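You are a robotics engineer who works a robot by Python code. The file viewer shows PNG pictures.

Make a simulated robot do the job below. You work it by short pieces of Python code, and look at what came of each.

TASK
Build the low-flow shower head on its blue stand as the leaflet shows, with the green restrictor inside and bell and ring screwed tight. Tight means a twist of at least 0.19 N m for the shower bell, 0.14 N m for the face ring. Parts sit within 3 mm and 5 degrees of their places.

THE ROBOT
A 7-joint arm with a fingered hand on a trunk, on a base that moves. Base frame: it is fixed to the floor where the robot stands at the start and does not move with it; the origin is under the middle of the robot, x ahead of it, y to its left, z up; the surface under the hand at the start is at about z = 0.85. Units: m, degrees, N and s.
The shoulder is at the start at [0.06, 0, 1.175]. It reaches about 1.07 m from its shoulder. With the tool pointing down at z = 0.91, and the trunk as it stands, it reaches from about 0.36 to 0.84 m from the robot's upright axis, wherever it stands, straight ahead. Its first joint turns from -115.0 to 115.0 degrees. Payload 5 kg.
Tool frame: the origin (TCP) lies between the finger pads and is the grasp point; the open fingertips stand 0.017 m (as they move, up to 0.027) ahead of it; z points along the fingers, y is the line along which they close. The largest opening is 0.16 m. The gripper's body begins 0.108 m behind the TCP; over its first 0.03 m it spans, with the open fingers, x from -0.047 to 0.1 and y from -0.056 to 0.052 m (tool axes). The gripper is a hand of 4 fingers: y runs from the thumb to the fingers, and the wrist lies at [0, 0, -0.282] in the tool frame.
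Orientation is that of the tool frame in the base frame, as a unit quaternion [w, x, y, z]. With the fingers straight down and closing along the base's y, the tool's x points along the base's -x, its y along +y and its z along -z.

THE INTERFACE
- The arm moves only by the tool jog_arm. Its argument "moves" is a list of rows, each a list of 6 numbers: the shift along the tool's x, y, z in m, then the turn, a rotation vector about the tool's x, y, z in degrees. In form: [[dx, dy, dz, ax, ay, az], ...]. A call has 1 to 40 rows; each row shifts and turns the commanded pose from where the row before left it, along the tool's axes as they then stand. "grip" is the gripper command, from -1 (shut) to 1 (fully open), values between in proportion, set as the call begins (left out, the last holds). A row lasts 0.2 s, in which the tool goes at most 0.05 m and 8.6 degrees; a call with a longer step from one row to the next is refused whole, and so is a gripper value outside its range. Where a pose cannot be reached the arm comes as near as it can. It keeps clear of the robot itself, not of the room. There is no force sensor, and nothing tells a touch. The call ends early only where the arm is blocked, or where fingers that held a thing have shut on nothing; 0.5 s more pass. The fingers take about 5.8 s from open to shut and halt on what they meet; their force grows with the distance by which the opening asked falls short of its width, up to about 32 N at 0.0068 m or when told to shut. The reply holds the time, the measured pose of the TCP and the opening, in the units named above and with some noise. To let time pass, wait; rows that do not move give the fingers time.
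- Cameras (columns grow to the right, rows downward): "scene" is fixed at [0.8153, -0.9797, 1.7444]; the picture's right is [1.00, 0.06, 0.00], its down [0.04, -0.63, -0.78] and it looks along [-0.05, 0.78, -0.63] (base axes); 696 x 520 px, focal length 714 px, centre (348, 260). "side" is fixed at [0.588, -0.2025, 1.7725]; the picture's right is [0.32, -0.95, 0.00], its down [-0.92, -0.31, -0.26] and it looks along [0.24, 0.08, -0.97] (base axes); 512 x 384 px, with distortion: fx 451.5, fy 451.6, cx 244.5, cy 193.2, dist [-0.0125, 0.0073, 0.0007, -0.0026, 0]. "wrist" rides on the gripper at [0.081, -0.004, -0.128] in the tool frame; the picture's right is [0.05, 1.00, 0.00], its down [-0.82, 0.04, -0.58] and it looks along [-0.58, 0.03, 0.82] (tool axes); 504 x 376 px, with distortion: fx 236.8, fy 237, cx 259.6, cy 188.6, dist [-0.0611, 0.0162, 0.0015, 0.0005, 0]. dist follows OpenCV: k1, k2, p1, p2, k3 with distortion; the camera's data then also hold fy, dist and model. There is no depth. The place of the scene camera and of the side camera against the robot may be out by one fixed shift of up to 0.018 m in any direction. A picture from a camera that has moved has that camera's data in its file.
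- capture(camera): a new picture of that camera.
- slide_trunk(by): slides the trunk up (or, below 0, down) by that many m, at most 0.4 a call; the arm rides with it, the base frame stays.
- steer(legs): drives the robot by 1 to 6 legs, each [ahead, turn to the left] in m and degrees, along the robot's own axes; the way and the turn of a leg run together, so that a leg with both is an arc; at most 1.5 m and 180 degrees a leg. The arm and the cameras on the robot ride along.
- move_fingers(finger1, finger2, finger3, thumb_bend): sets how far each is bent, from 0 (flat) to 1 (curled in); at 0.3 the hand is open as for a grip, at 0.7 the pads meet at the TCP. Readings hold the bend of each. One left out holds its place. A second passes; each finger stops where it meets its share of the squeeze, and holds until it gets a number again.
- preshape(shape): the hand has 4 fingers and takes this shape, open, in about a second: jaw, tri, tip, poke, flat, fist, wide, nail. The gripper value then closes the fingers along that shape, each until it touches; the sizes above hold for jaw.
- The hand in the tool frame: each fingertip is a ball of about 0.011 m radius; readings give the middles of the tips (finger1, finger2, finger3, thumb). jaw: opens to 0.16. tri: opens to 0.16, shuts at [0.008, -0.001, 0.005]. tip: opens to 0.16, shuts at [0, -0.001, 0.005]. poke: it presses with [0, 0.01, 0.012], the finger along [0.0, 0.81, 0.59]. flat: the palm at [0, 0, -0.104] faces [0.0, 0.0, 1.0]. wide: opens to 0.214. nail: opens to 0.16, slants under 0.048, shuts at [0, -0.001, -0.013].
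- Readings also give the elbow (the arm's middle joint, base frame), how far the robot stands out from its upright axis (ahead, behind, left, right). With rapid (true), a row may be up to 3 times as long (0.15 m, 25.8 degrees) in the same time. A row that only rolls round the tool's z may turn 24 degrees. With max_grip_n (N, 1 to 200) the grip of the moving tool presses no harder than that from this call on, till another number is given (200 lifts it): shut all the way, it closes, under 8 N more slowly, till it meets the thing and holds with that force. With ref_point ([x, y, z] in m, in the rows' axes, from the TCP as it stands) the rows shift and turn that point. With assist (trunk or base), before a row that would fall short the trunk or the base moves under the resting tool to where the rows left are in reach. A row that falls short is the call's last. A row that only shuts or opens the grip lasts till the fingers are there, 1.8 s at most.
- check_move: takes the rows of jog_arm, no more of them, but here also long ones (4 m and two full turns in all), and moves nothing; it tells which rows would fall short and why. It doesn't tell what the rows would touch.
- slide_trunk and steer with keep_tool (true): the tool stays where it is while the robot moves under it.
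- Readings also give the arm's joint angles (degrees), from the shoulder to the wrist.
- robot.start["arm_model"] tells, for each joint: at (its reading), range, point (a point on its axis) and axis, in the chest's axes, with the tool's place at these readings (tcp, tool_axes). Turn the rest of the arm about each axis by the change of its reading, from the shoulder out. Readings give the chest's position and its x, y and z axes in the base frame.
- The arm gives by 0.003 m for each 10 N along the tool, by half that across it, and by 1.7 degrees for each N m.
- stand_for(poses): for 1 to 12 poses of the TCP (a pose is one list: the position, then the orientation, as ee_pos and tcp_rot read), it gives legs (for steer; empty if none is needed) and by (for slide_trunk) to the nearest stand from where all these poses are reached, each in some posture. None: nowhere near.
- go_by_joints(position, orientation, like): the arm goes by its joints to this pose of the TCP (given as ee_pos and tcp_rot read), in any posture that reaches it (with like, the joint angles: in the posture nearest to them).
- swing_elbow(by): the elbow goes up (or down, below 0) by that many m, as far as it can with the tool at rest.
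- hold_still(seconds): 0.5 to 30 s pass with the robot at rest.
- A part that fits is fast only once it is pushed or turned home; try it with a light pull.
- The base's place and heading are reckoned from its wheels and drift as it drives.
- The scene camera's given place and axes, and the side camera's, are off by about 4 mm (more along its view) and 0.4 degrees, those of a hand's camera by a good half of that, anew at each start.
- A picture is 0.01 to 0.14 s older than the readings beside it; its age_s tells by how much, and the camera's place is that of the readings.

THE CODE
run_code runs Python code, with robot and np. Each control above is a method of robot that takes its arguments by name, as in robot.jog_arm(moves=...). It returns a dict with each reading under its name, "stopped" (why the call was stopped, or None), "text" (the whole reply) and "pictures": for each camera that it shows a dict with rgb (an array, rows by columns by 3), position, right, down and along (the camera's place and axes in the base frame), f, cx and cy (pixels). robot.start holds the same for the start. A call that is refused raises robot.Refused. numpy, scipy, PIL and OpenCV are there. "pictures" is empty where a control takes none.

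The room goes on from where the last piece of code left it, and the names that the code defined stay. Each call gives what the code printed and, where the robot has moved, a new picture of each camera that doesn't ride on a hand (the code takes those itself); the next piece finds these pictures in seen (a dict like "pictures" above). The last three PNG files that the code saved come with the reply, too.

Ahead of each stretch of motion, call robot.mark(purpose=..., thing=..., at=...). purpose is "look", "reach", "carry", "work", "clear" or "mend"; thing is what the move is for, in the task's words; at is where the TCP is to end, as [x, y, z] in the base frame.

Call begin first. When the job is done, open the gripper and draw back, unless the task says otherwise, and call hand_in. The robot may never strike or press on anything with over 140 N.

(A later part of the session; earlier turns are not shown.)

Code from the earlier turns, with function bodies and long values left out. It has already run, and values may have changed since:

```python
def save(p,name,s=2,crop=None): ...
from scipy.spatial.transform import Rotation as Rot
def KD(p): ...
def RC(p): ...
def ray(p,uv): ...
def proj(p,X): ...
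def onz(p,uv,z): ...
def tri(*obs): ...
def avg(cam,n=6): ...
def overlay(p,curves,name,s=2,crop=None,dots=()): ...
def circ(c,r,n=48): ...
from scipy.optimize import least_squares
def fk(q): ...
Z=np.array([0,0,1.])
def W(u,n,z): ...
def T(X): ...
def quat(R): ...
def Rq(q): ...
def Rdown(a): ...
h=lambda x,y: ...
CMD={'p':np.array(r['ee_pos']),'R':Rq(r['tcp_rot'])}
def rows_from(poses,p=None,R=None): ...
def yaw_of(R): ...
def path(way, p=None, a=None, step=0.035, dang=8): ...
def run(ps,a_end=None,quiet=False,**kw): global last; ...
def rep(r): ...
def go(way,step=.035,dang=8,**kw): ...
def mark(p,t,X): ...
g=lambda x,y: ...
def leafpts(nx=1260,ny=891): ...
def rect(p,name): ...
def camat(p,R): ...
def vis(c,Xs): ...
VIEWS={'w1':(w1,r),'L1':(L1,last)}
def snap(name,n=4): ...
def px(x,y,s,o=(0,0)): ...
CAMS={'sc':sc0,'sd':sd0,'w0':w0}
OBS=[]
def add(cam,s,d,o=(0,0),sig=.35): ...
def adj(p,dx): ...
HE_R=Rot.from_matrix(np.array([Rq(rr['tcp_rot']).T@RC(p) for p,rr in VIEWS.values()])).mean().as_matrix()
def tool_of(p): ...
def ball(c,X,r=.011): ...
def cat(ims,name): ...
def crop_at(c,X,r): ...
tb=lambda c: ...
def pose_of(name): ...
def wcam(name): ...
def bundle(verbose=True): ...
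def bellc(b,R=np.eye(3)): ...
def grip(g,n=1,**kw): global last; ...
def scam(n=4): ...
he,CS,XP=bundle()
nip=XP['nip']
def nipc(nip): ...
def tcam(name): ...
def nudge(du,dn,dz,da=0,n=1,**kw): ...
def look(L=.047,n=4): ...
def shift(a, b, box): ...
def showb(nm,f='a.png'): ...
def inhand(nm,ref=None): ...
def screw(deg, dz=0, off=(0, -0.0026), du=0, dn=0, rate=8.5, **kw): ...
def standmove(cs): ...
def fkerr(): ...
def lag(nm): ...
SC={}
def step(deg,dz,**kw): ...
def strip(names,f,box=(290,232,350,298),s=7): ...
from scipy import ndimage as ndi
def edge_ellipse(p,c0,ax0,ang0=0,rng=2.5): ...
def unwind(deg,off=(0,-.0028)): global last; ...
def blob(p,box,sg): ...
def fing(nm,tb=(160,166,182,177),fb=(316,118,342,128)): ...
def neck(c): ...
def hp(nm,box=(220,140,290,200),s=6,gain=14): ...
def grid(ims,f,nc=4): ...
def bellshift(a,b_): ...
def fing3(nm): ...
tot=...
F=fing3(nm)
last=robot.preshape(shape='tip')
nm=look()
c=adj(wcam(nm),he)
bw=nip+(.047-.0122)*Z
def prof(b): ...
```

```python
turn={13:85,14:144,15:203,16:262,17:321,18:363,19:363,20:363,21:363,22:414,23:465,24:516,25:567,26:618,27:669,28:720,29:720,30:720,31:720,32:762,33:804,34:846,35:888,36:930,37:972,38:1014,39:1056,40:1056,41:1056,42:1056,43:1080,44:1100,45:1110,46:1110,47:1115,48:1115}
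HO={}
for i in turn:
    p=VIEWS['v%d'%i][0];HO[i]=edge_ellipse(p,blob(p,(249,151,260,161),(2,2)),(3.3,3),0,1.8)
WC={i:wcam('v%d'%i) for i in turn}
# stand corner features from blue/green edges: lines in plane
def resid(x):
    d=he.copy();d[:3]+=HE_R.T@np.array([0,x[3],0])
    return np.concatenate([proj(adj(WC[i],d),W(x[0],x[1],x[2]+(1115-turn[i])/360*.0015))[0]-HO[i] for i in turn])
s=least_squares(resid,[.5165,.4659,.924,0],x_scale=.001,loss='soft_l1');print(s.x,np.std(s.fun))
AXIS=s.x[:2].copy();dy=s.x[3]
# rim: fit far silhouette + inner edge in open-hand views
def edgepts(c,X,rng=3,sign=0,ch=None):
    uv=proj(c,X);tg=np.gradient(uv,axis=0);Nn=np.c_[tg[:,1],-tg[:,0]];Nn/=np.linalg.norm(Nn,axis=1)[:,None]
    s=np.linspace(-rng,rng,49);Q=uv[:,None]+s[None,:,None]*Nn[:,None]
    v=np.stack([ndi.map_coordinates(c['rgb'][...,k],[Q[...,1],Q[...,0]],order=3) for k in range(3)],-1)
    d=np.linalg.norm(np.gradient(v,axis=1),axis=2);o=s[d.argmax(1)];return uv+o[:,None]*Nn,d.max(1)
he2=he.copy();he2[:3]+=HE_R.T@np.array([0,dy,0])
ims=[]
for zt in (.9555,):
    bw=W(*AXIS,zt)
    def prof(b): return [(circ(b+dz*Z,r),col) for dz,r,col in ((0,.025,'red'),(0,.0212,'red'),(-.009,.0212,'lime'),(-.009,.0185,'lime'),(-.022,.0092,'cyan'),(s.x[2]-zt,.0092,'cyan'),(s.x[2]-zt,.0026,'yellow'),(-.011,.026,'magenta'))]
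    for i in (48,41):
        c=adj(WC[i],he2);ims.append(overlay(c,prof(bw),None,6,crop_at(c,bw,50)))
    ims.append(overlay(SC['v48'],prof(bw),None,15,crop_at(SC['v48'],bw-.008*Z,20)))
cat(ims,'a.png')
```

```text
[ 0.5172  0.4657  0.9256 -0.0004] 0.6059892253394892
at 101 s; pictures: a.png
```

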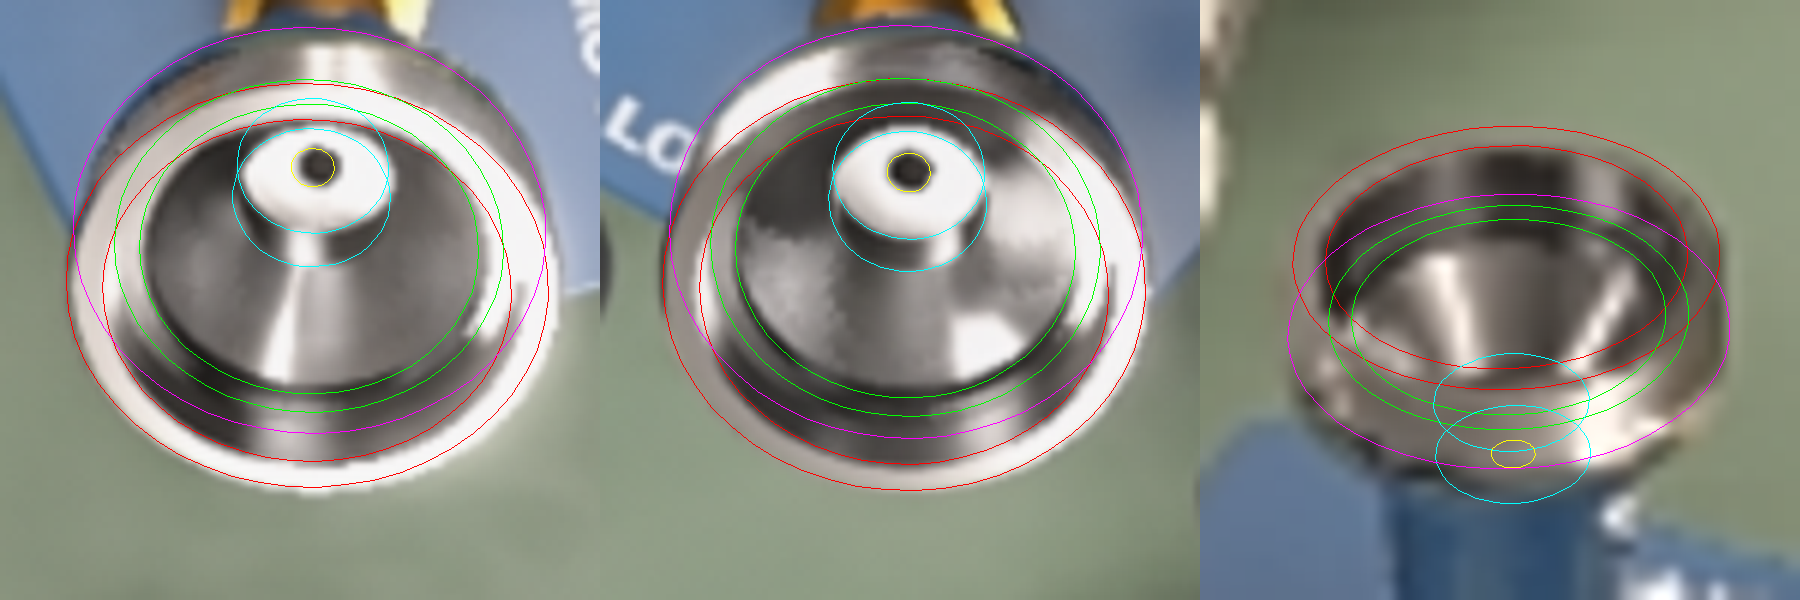

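```python
he=he2;BELL=W(*AXIS,.9555);FLOOR=.9256
CMD['p']=pose_of('v48')[0]
G=XP['green'].copy()
mark('reach','green restrictor',W(.8168,.4483,.8785))
go([(W(.55,.467,.99),148,.025),(W(.79,.45,.965),215,.028),(W(.8166,.4483,.915),225,.015)],grip=-.52,max_grip_n=9)
nm=look();c=adj(wcam(nm),he)
def resc(g,R=np.eye(3)):
    f=lambda dz,r:g+circ([0,0,dz],r)@R.T
    return [(f(0,.0055),'red'),(f(-.015,.0085),'cyan'),(f(-.02,.0085),'yellow')]
cs=scam()
cat([overlay(c,resc(G),None,12,crop_at(c,G-.01*Z,32)),overlay(cs,resc(G),None,10,crop_at(cs,G+.01*Z,38))],'a.png')
save(VIEWS[nm][0],'b.png',2)
```

```text
t 104.6 T [0.8162 0.4479 0.915 ] err mm [-0.4 -0.4  0. ] rot err [-0.19  0.17  0.08] w 0.037 bend [0.02, 0.61, 0.02, 0.61] q [14.0, 23.8, -13.4, 126.3, 1.3, 36.2, -129.2]
v49 tcp [0.8161 0.4484 0.915 ] err [-0.5  0.1  0. ] [-0.15  0.2   0.07] mouth-nip [302.4 -17.7 -48.9] [[0.0305, 0.1231, -0.0131], [0.0001, 0.0284, 0.0058], [-0.0301, 0.1246, -0.0151], [-0.0004, -0.0319, 0.0036]]
at 105 s; pictures: scene, side, a.png, b.png
```

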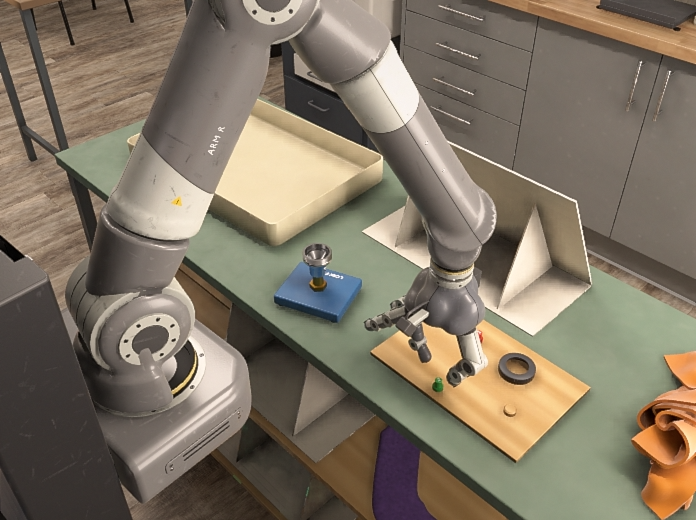

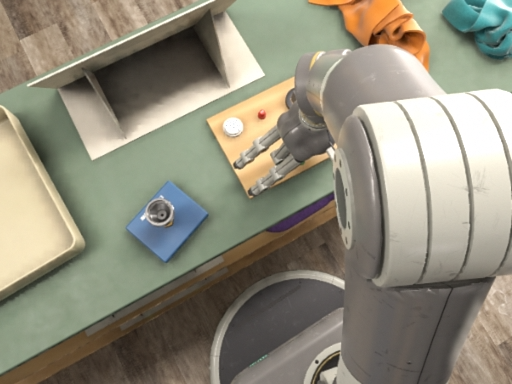

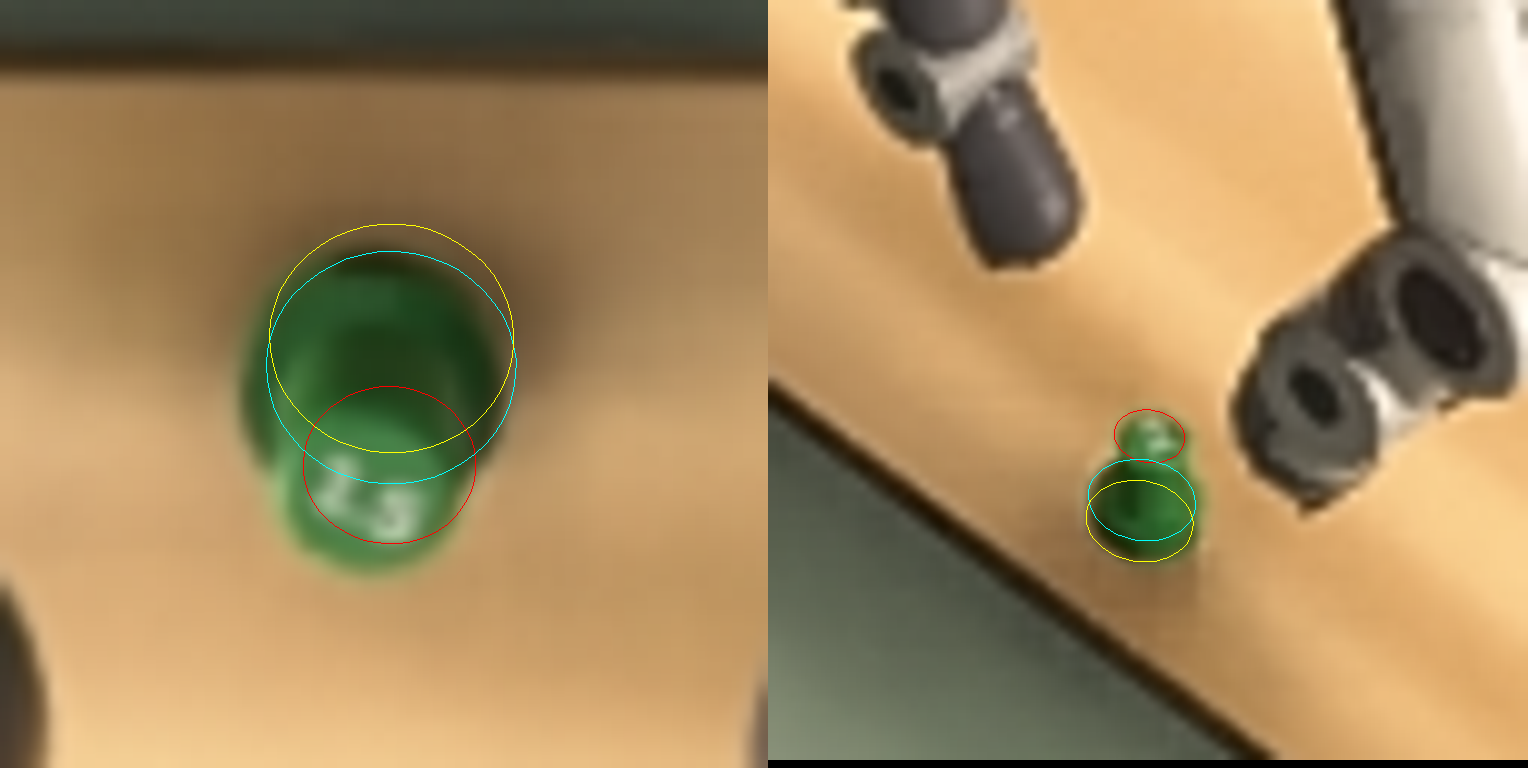

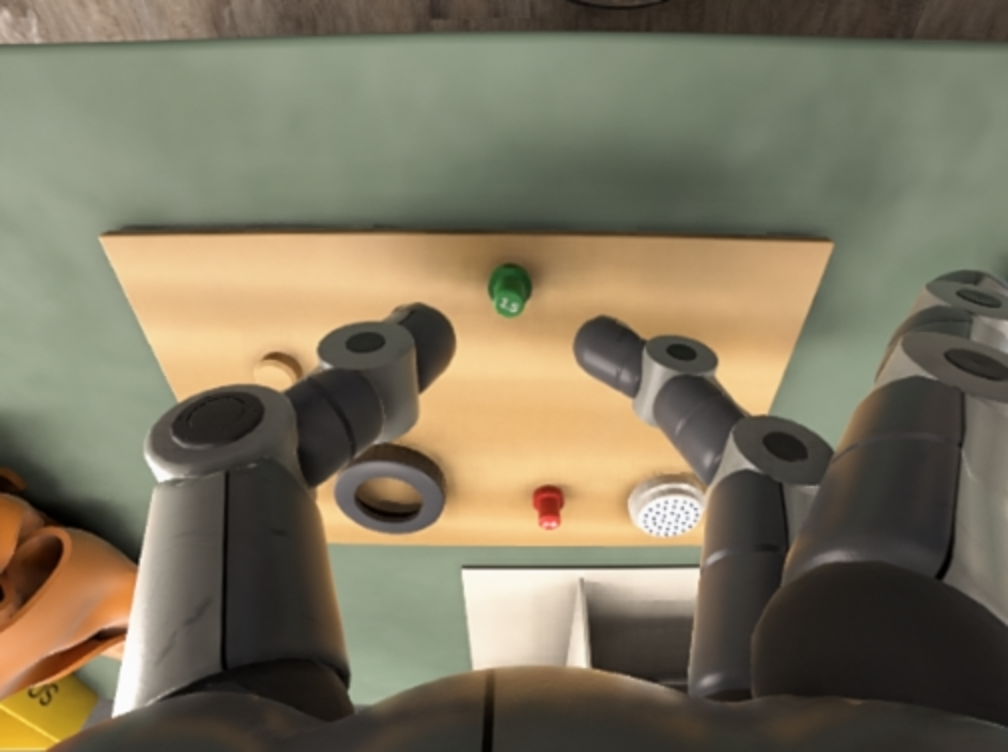

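```python
cr=crop_at(c,G-.01*Z,32)
for k in ('v48','v49'): CAMS[k]=wcam(k)
add('v49',12,dict(green=(369,493)),cr[:2],sig=.2)
add('v49',2,dict(bB=(100,236),bL=(834,243),l2=(462,568),red=(549,522),plate=(668,516)),sig=.45)
add('v48',2,dict(bL=(448,487),bT=(726,498),l1=(978,91),l2=(704,612),green=(471,613),red=(633,606),plate=(657,548)),sig=.5)
for i in (48,47,45,44,43,41,40):
    CAMS['v%d'%i]=WC[i];OBS.append(('v%d'%i,'hole',HO[i],.25))
he_b,CS,XP=bundle()
G=XP['green'].copy()
print('direct',T(onz(c,px(369,493,12,cr[:2]),G[2]+.0005)))
def resc(g,R=np.eye(3)):
    f=lambda dz,r:g+circ([0,0,dz],r)@R.T
    return [(f(0,.0057),'red'),(f(-.015,.0088),'cyan'),(f(-.02,.0088),'yellow')]
cs=scam()
cat([overlay(CS[k],resc(G),None,12,crop_at(CS[k],G-.01*Z,20)) for k in ('v49','v6')]+[overlay(cs,resc(G),None,24,crop_at(cs,G-.01*Z,10))],'a.png')
```

```text
cost 89.18558734251877 98 he mm (tool) [-1.3115  0.9204  1.2538] [0.1077 0.0969 0.0471] sd [0.3123 0.4986 0.8792] [0.0786 0.0753 0.0804]
bB [0.9858 0.4272 0.8572] [0.6 0.7 0.9]
bL [0.6871 0.4294 0.8573] [0.4 0.4 0.9]
bR [0.9871 0.6264 0.8572] [0.7 0.7 0.9]
bT [0.688  0.6274 0.8574] [0.4 0.4 0.9]
bell [0.7597 0.4714 0.9031] [0.4 0.5 1.1]
green [0.8182 0.4484 0.8776] [0.3 0.4 0.9]
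hole [0.5171 0.4661 0.9248] [0.2 0.2 0.9]
l1 [0.4335 0.6627 0.8513] [0.5 0.7 1. ]
l2 [0.8533 0.6634 0.8513] [0.6 0.5 1. ]
lb1 [0.434  0.8444 0.8605] [2.  4.5 5. ]
lb2 [0.8526 0.8479 0.8549] [1.8 1.5 2. ]
lt1 [0.4337 0.7041 1.1142] [1.1 0.9 1.2]
nip [0.5172 0.4656 0.9191] [0.4 0.5 1.1]
plate [0.7295 0.5815 0.8709] [0.3 0.4 0.9]
red [0.7972 0.5777 0.8778] [0.4 0.5 1. ]
ring [0.8843 0.5676 0.8714] [0.6 0.5 1. ]
direct [0.8187 0.4495 0.8781]
at 105 s; pictures: a.png
```

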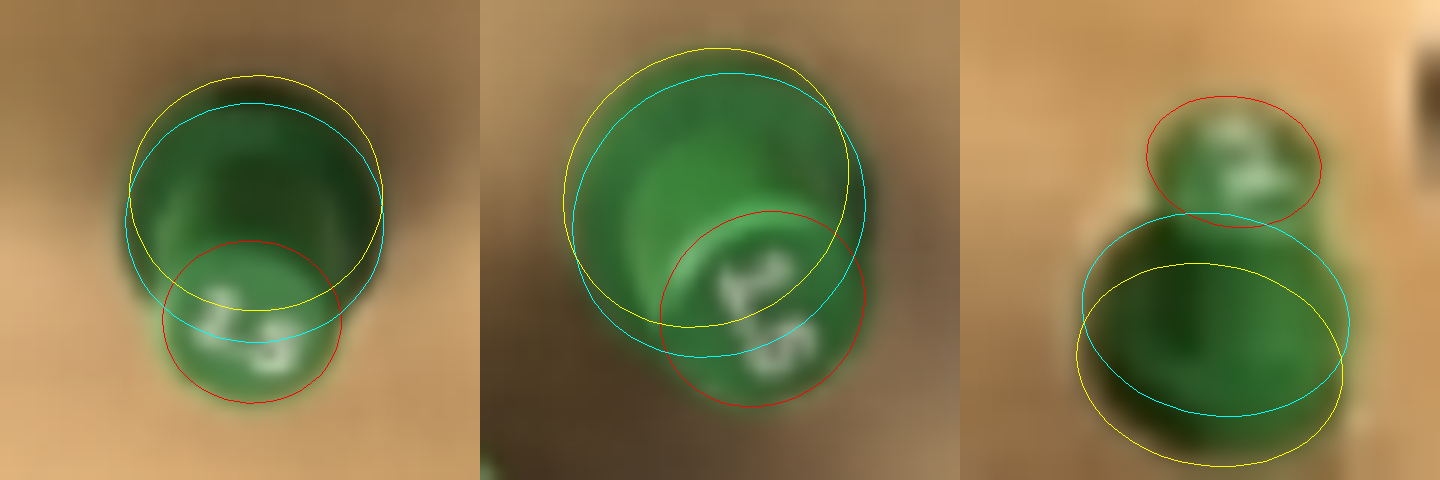

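```python
he=he_b;BELL=W(.5171,.4659,.9548);FLOOR=.9248
TILT=[0.]
def Rdown(a,t=None):
    a=np.radians(a);x=np.array([np.cos(a),np.sin(a),0]);z=-Z
    return np.array([x,np.cross(z,x),z]).T@Rot.from_euler('x',TILT[0] if t is None else t,degrees=True).as_matrix()
TILT[0]=-3.4
G=W(.8183,.4487,.8776)
tg=G-.0035*Z-Rdown(225)@np.array([0,-.0007,.005])+W(.0005,0,0)
print(T(tg))
p0=CMD['p'].copy()
run([(p0+(tg-p0)*f,Rdown(225,-3.4*min(1,f*1.3))) for f in (.28,.55,.8,1)])
nm=look();c=adj(wcam(nm),he);p,R=pose_of(nm);print('G in tool',R.T@(G-p))
cs=scam()
tp=[p+R@np.array(last['fingertips'][i]) for i in (1,3)]
tb=lambda c:[(ball(c,tp[0],.011),'lime'),(ball(c,tp[1],.013),'lime'),(np.array(tp),'lime')]
cat([overlay(c,resc(G)+tb(c),None,7,crop_at(c,G,62)),overlay(cs,resc(G)+tb(cs),None,11,crop_at(cs,G,38))],'a.png')
```

```text
[0.8184 0.4487 0.8791]
t 105.7 T [0.8194 0.4469 0.8805] err mm [ 1.  -1.9  1.4] rot err [ 0.06 -0.02  0.08] w 0.0372 bend [0.02, 0.61, 0.02, 0.6] q [20.3, 28.7, -8.9, 125.4, 7.1, 32.7, -134.7]
v50 tcp [0.8189 0.447  0.8804] err [ 0.5 -1.7  1.3] [ 0.14 -0.03  0.09] mouth-nip [302.7 -18.8 -83.6] [[0.0305, 0.1231, -0.0131], [-0.0008, 0.0287, 0.0068], [-0.0301, 0.1246, -0.0151], [-0.0004, -0.0319, 0.0036]]
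G in tool [-0.0016  0.0005  0.0029]
at 106 s; pictures: scene, side, a.png
```

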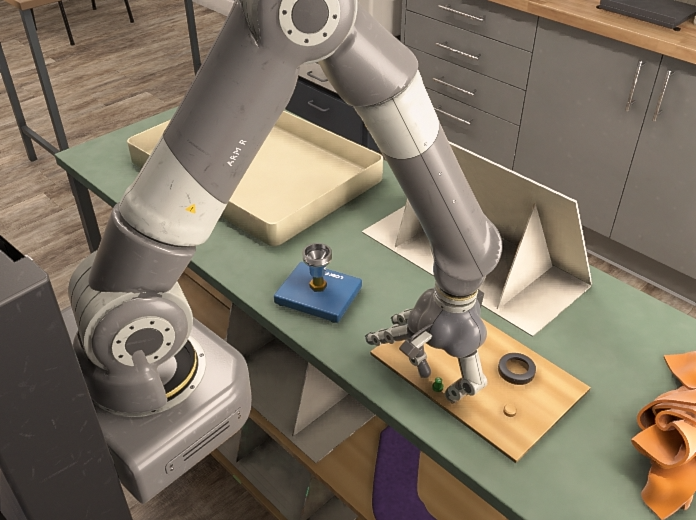

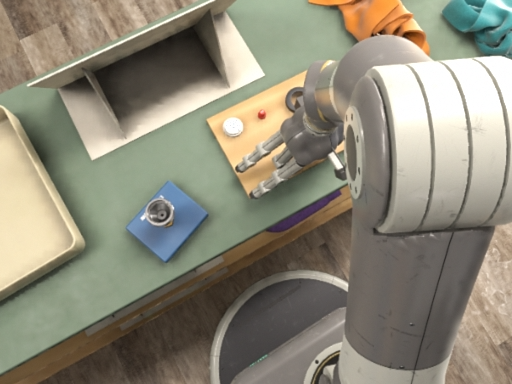

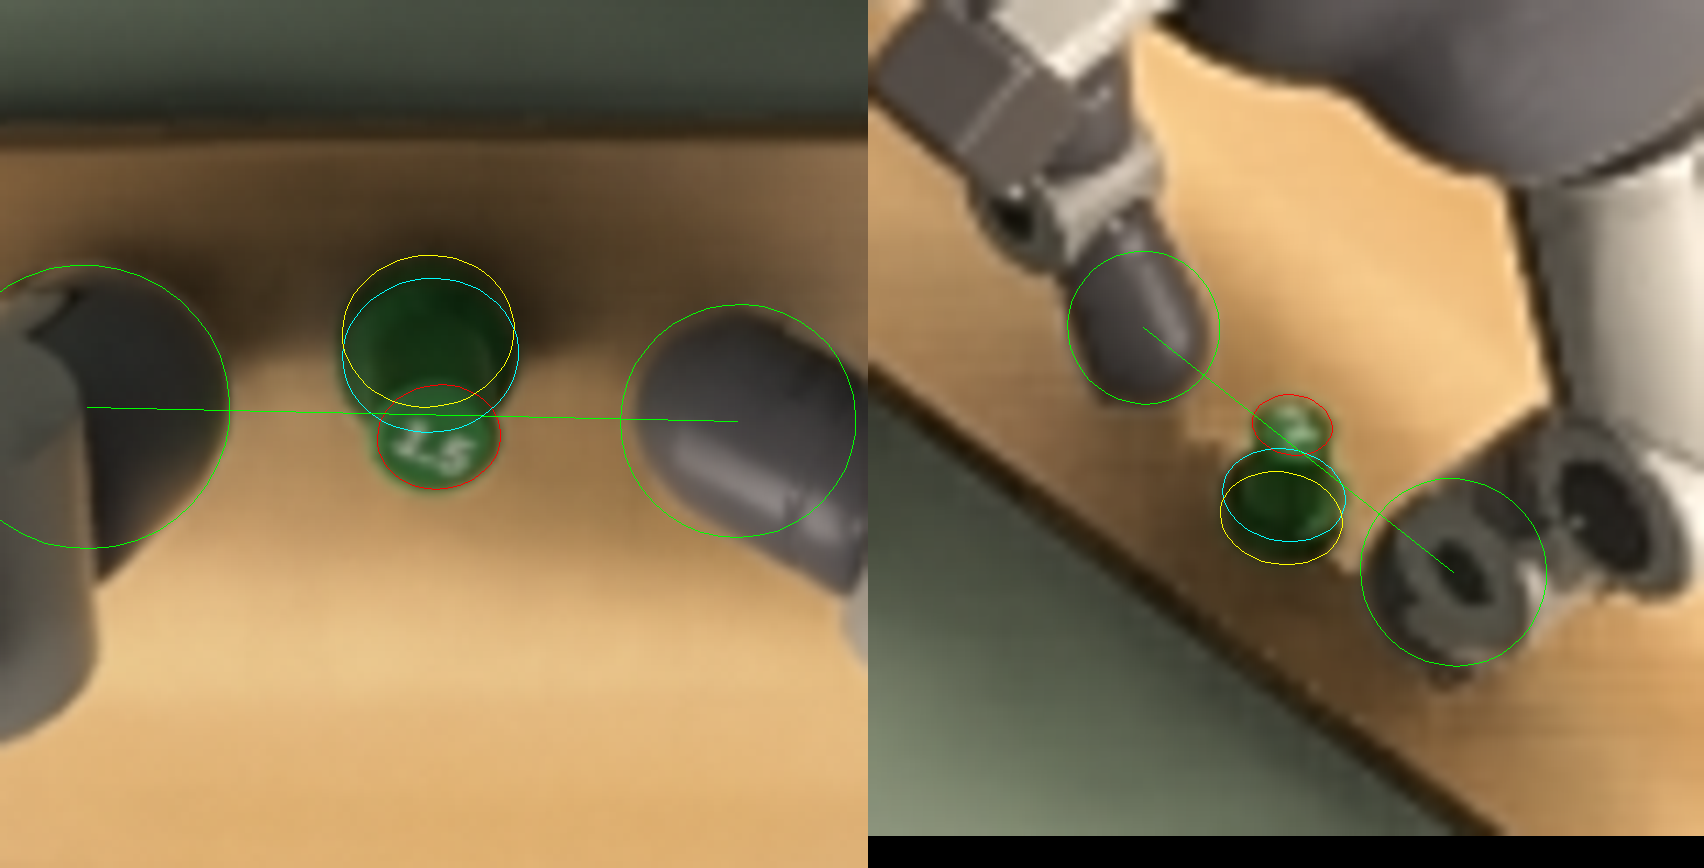

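```python
nudge(0,1.6,-1.4,grip=-.72)
nm=look();c=adj(wcam(nm),he);p,R=pose_of(nm);print('G in tool',R.T@(G-p))
cs=scam()
tp=[p+R@np.array([0,last['fingertips'][i][1],z]) for i,z in ((1,.006),(3,.004))]
cat([overlay(c,resc(G)+tb(c),None,7,crop_at(c,G,62)),overlay(cs,resc(G)+tb(cs),None,11,crop_at(cs,G,38))],'a.png')
```

```text
t 106.4 T [0.8214 0.4494 0.8795] err mm [ 3.  -0.9  1.8] rot err [ 0.57 -0.06  0.29] w 0.0275 bend [0.02, 0.64, 0.02, 0.62] q [20.1, 28.9, -9.1, 125.3, 6.9, 32.5, -134.3]
v51 tcp [0.8212 0.4488 0.8792] err [ 2.8 -1.5  1.5] [ 0.57 -0.1   0.23] mouth-nip [305.4 -17.  -84.8] [[0.0305, 0.1231, -0.0131], [0.0008, 0.0225, 0.0061], [-0.0301, 0.1246, -0.0151], [0.0002, -0.0293, 0.0036]]
G in tool [0.0002 0.0028 0.0018]
at 106 s; pictures: scene, side, a.png
```

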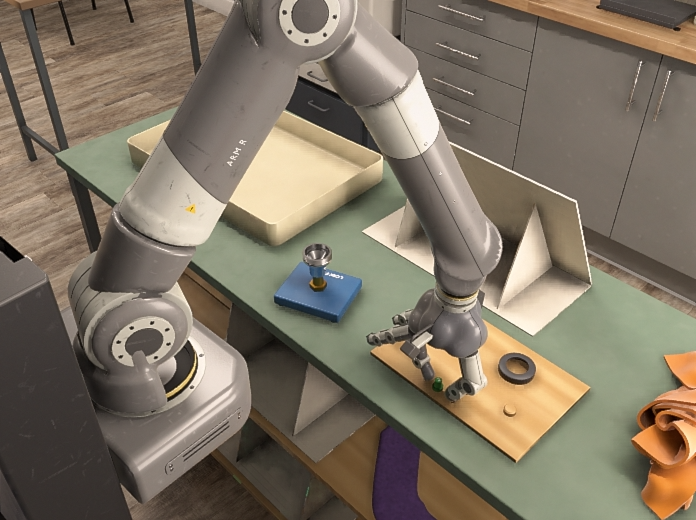

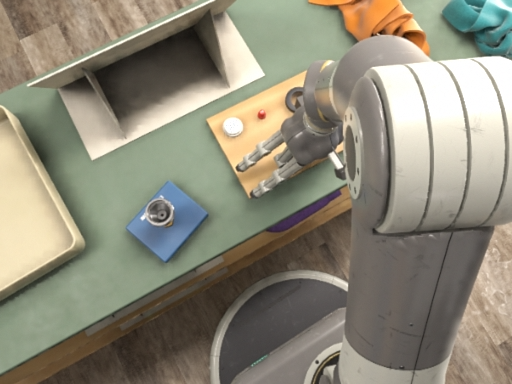

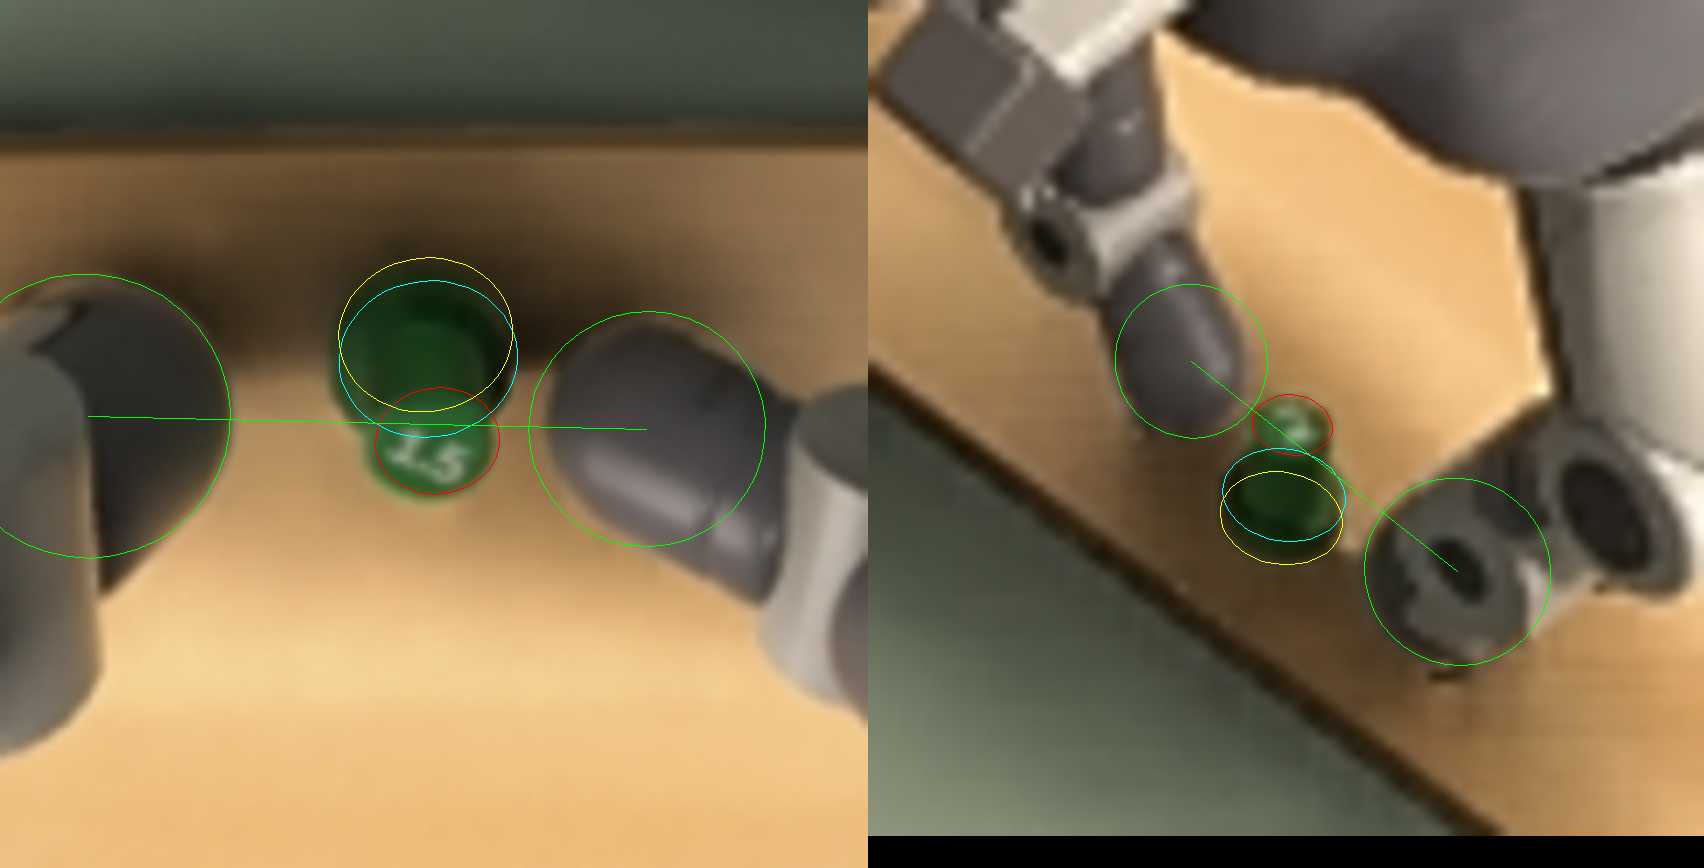

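```python
TILT[0]=-1.7
nudge(0,0,2.8)
def showg():
    global tp
    nm=look();c=adj(wcam(nm),he);p,R=pose_of(nm);print('G in tool',R.T@(G-p))
    cs=scam()
    tp=[p+R@np.array([0,last['fingertips'][i][1],z]) for i,z in ((1,.006),(3,.004))];print('tips z',tp[0][2],tp[1][2])
    cat([overlay(c,resc(G)+tb(c),None,7,crop_at(c,G,62)),overlay(cs,resc(G)+tb(cs),None,11,crop_at(cs,G,38))],'a.png');return nm
nm=showg()
```

```text
t 107.6 T [0.8191 0.4496 0.8809] err mm [ 0.7 -0.8  0.4] rot err [-0.13  0.23  0.08] w 0.0211 bend [0.01, 0.64, 0.03, 0.65] q [18.2, 28.7, -10.2, 125.5, 5.8, 32.1, -132.3]
v52 tcp [0.8189 0.4502 0.8811] err [ 0.5 -0.1  0.6] [-0.14  0.21  0.11] mouth-nip [303.8 -15.8 -82.9] [[0.0298, 0.124, -0.014], [-0.0002, 0.0222, 0.0075], [-0.0297, 0.1211, -0.0119], [0.0005, -0.0238, 0.0051]]
G in tool [0.0015 0.0004 0.0035]
tips z 0.8758335755192361 0.8763556897772956
at 108 s; pictures: scene, side, a.png
```

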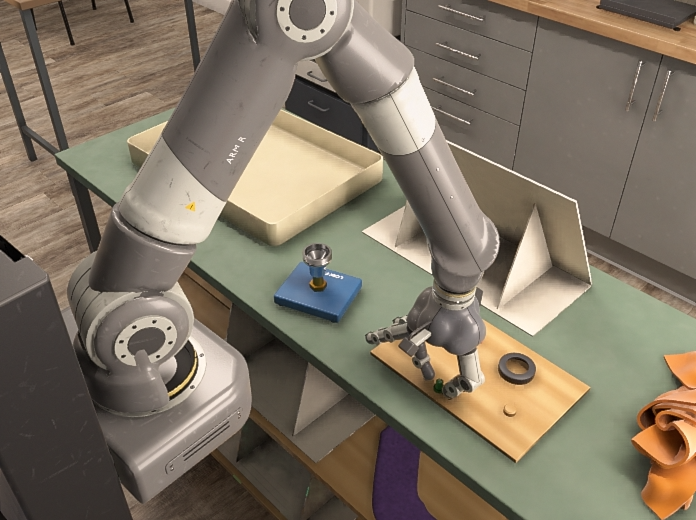

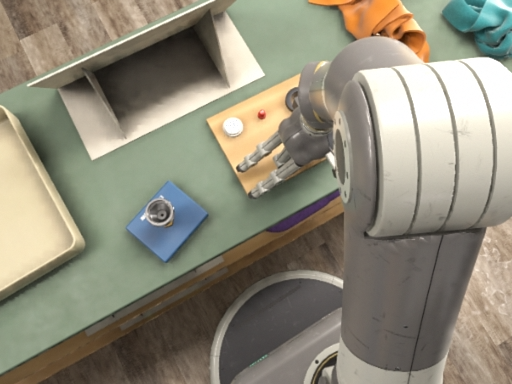

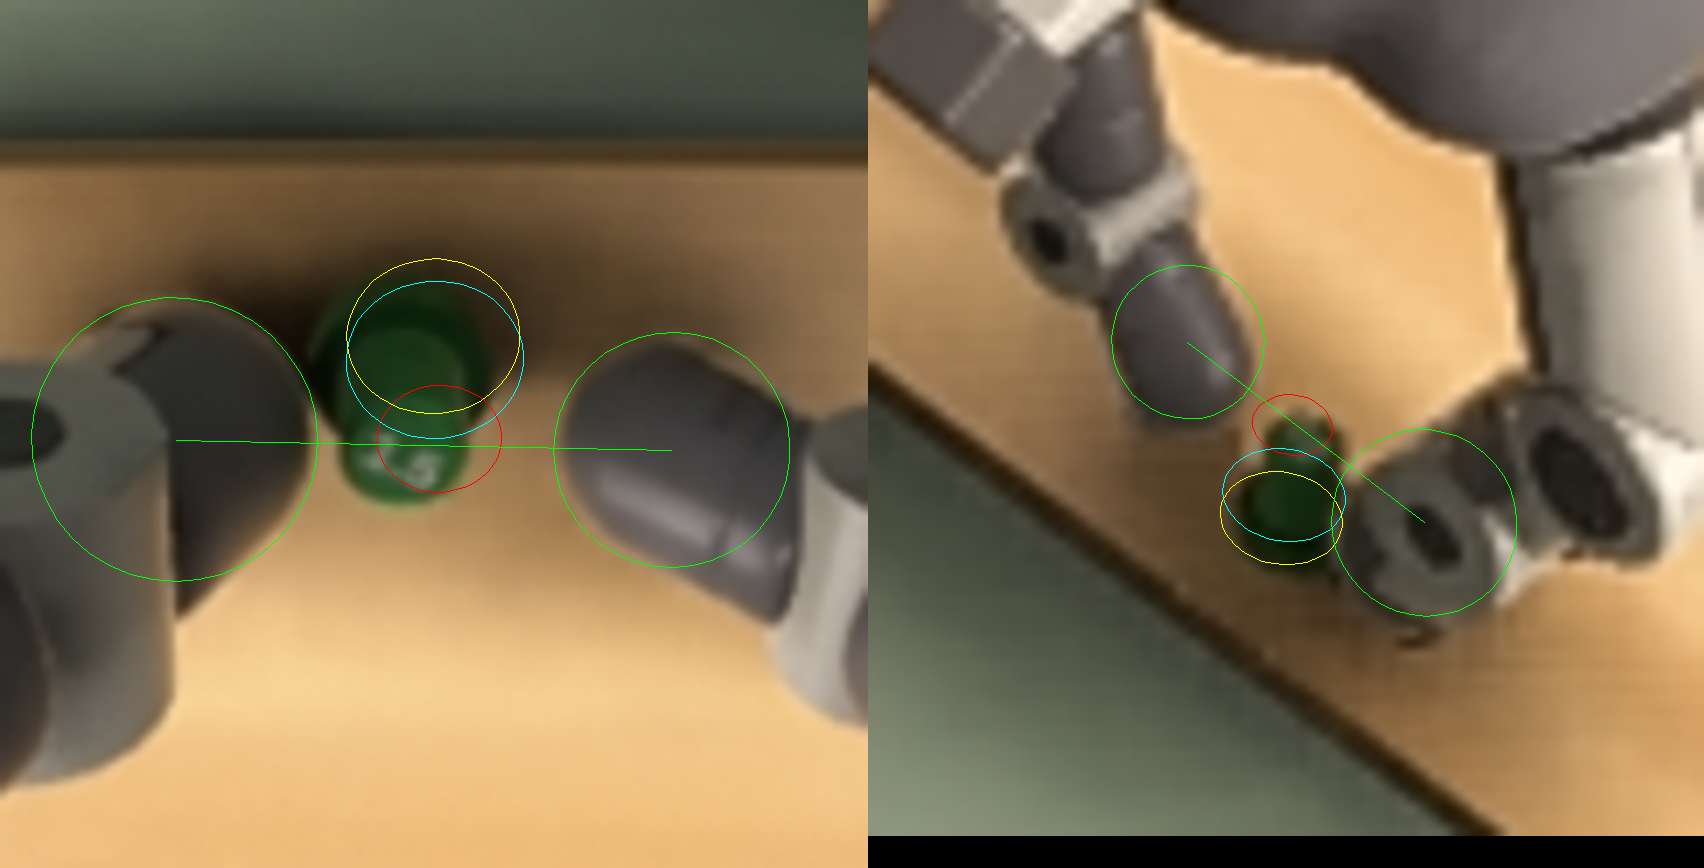

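```python
cs=scam(6)
for k,bx in dict(bL=(364,345,384,361),bB=(506,448,526,466),bR=(576,378,596,396),ring=(496,350,538,386),peg=(500,402,520,420),leaf=(524,324,544,340),stand=(268,289,284,308),tableedge=(50,148,70,166)).items(): print(k,shift(SC['v48'],cs,bx))
overlay(cs,[],'a.png',4,(340,290,620,480))
c=adj(wcam(nm),he)
overlay(c,[(np.array([XP[k] for k in ('bB','bL')]),'red')],'b.png',3,None,[([XP[k] for k in ('bB','bL','red','plate','ring','l2')],'red')])
for k in ('v49','v50','v51','v52'): print(VIEWS[k][1]['robot x, y, heading'],VIEWS[k][1]['chest position'])
```

```text
bL [ 0.06 -0.12  0.98]
bB [0.28 0.27 0.98]
bR [-0.24 -0.2   0.99]
ring [-0.09 -0.07  1.  ]
peg [-0.09 -0.11  0.98]
leaf [-0. -0.  1.]
stand [ 0.05 -0.    0.99]
tableedge [-0.01  0.    1.  ]
[0.4817, -0.4374, 50.7] [0.4825, -0.4423, 1.175]
[0.4817, -0.4374, 50.7] [0.4826, -0.4424, 1.1751]
[0.4817, -0.4374, 50.7] [0.4824, -0.4429, 1.175]
[0.4817, -0.4374, 50.7] [0.4827, -0.4424, 1.175]
at 108 s; pictures: a.png, b.png
```

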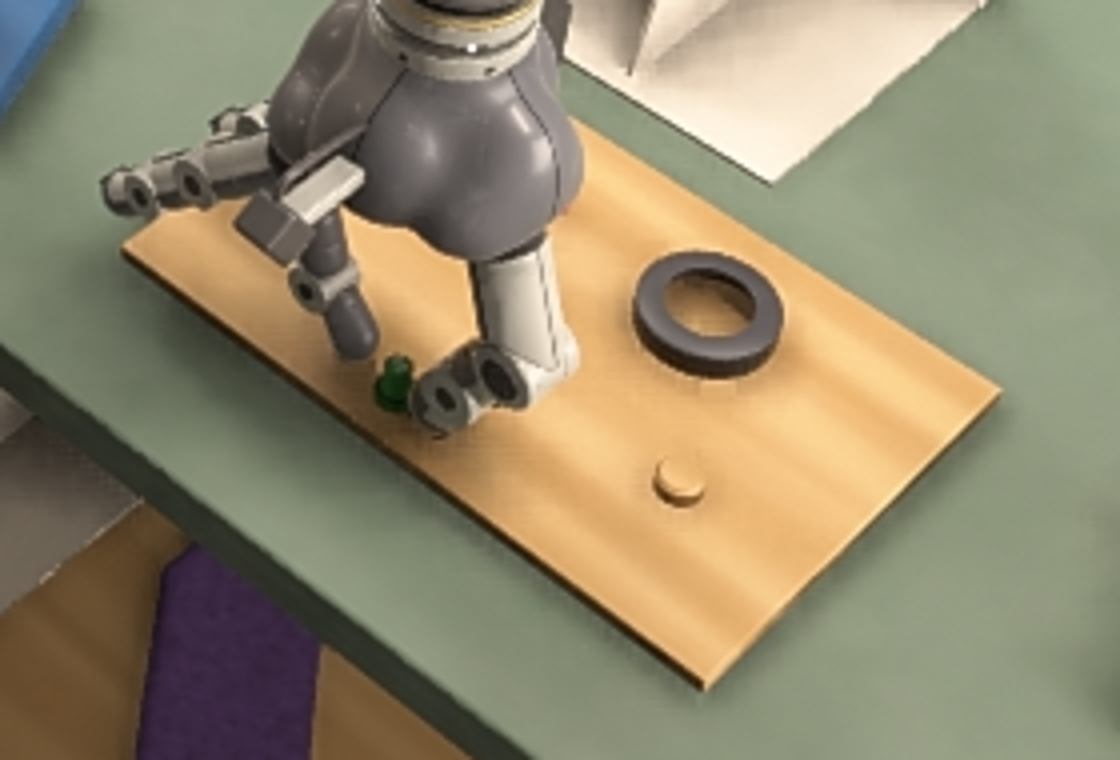

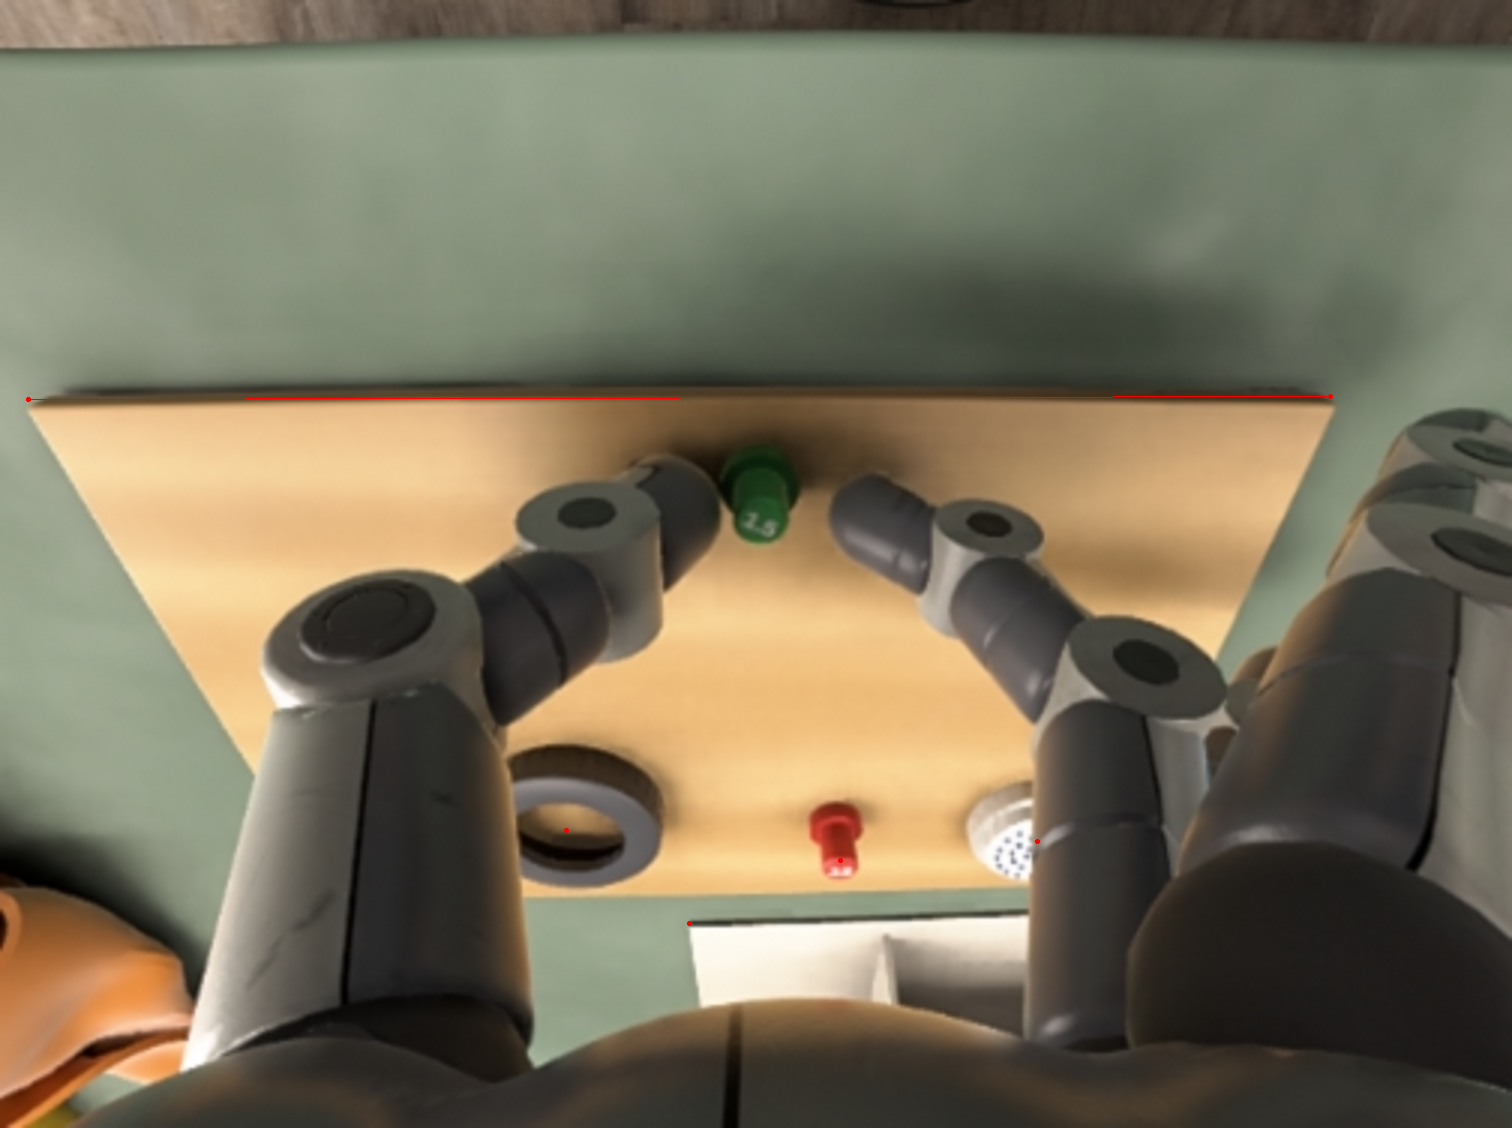

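```python
def pnp(nm,obs,sp=.0015,sr=.1):
    p,R=pose_of(nm)
    def mk(x):
        pp,RR=p+x[:3],R@Rot.from_rotvec(x[3:]).as_matrix();c=adj(camat(pp,RR),he);c['rgb']=VIEWS[nm][0]['rgb'];return c,pp,RR
    def res(x):
        c=mk(x)[0];return np.r_[((proj(c,[o[0] for o in obs])-np.array([o[1] for o in obs]))/.5).ravel(),x[:3]/sp,x[3:]/np.radians(sr)]
    s=least_squares(res,np.zeros(6),x_scale=.001);print(nm,'pose corr mm',1000*T(s.x[:3]),np.degrees(s.x[3:]),'res',np.round(s.fun[:-6]*.5,1));return mk(s.x)
c,p,R=pnp('v52',[(XP['bB'],px(28,408,3)),(XP['bL'],px(1335,405,3)),(XP['red'],px(839,868,3)),(XP['l2'],px(689,927,3))])
cr=crop_at(adj(wcam('v52'),he),G,62)
G2=onz(c,px(402,455,7,cr[:2]),G[2]);print(T(G2),'in tool',R.T@(G2-p),T(p))
tp=[p+R@np.array([0,last['fingertips'][i][1],z]) for i,z in ((1,.0065),(3,.0045))];print('tips z',tp[0][2],tp[1][2])
cat([overlay(c,resc(G2)+tb(c),None,7,crop_at(c,G,62)),overlay(cs,resc(G2)+tb(cs),None,11,crop_at(cs,G,38))],'a.png')
save(VIEWS['v50'][0],'b.png',3)
c0=adj(wcam('v50'),he);overlay(c0,[],'b.png',3,None,[([XP[k] for k in ('bB','bL','red','plate','ring','l2')],'red')])
```

```text
v52 pose corr mm [ 0.1331 -1.4527 -1.535 ] [ 0.0652 -0.0367 -0.0239] res [-0.2 -0.2 -0.5  0.   0.6 -0.2  0.2  0.4]
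[0.8219 0.4479 0.8776] in tool [ 0.0007 -0.003   0.0019] [0.819  0.4487 0.8796]
tips z 0.8737733741998924 0.8743478046213095
at 108 s; pictures: a.png, b.png
```

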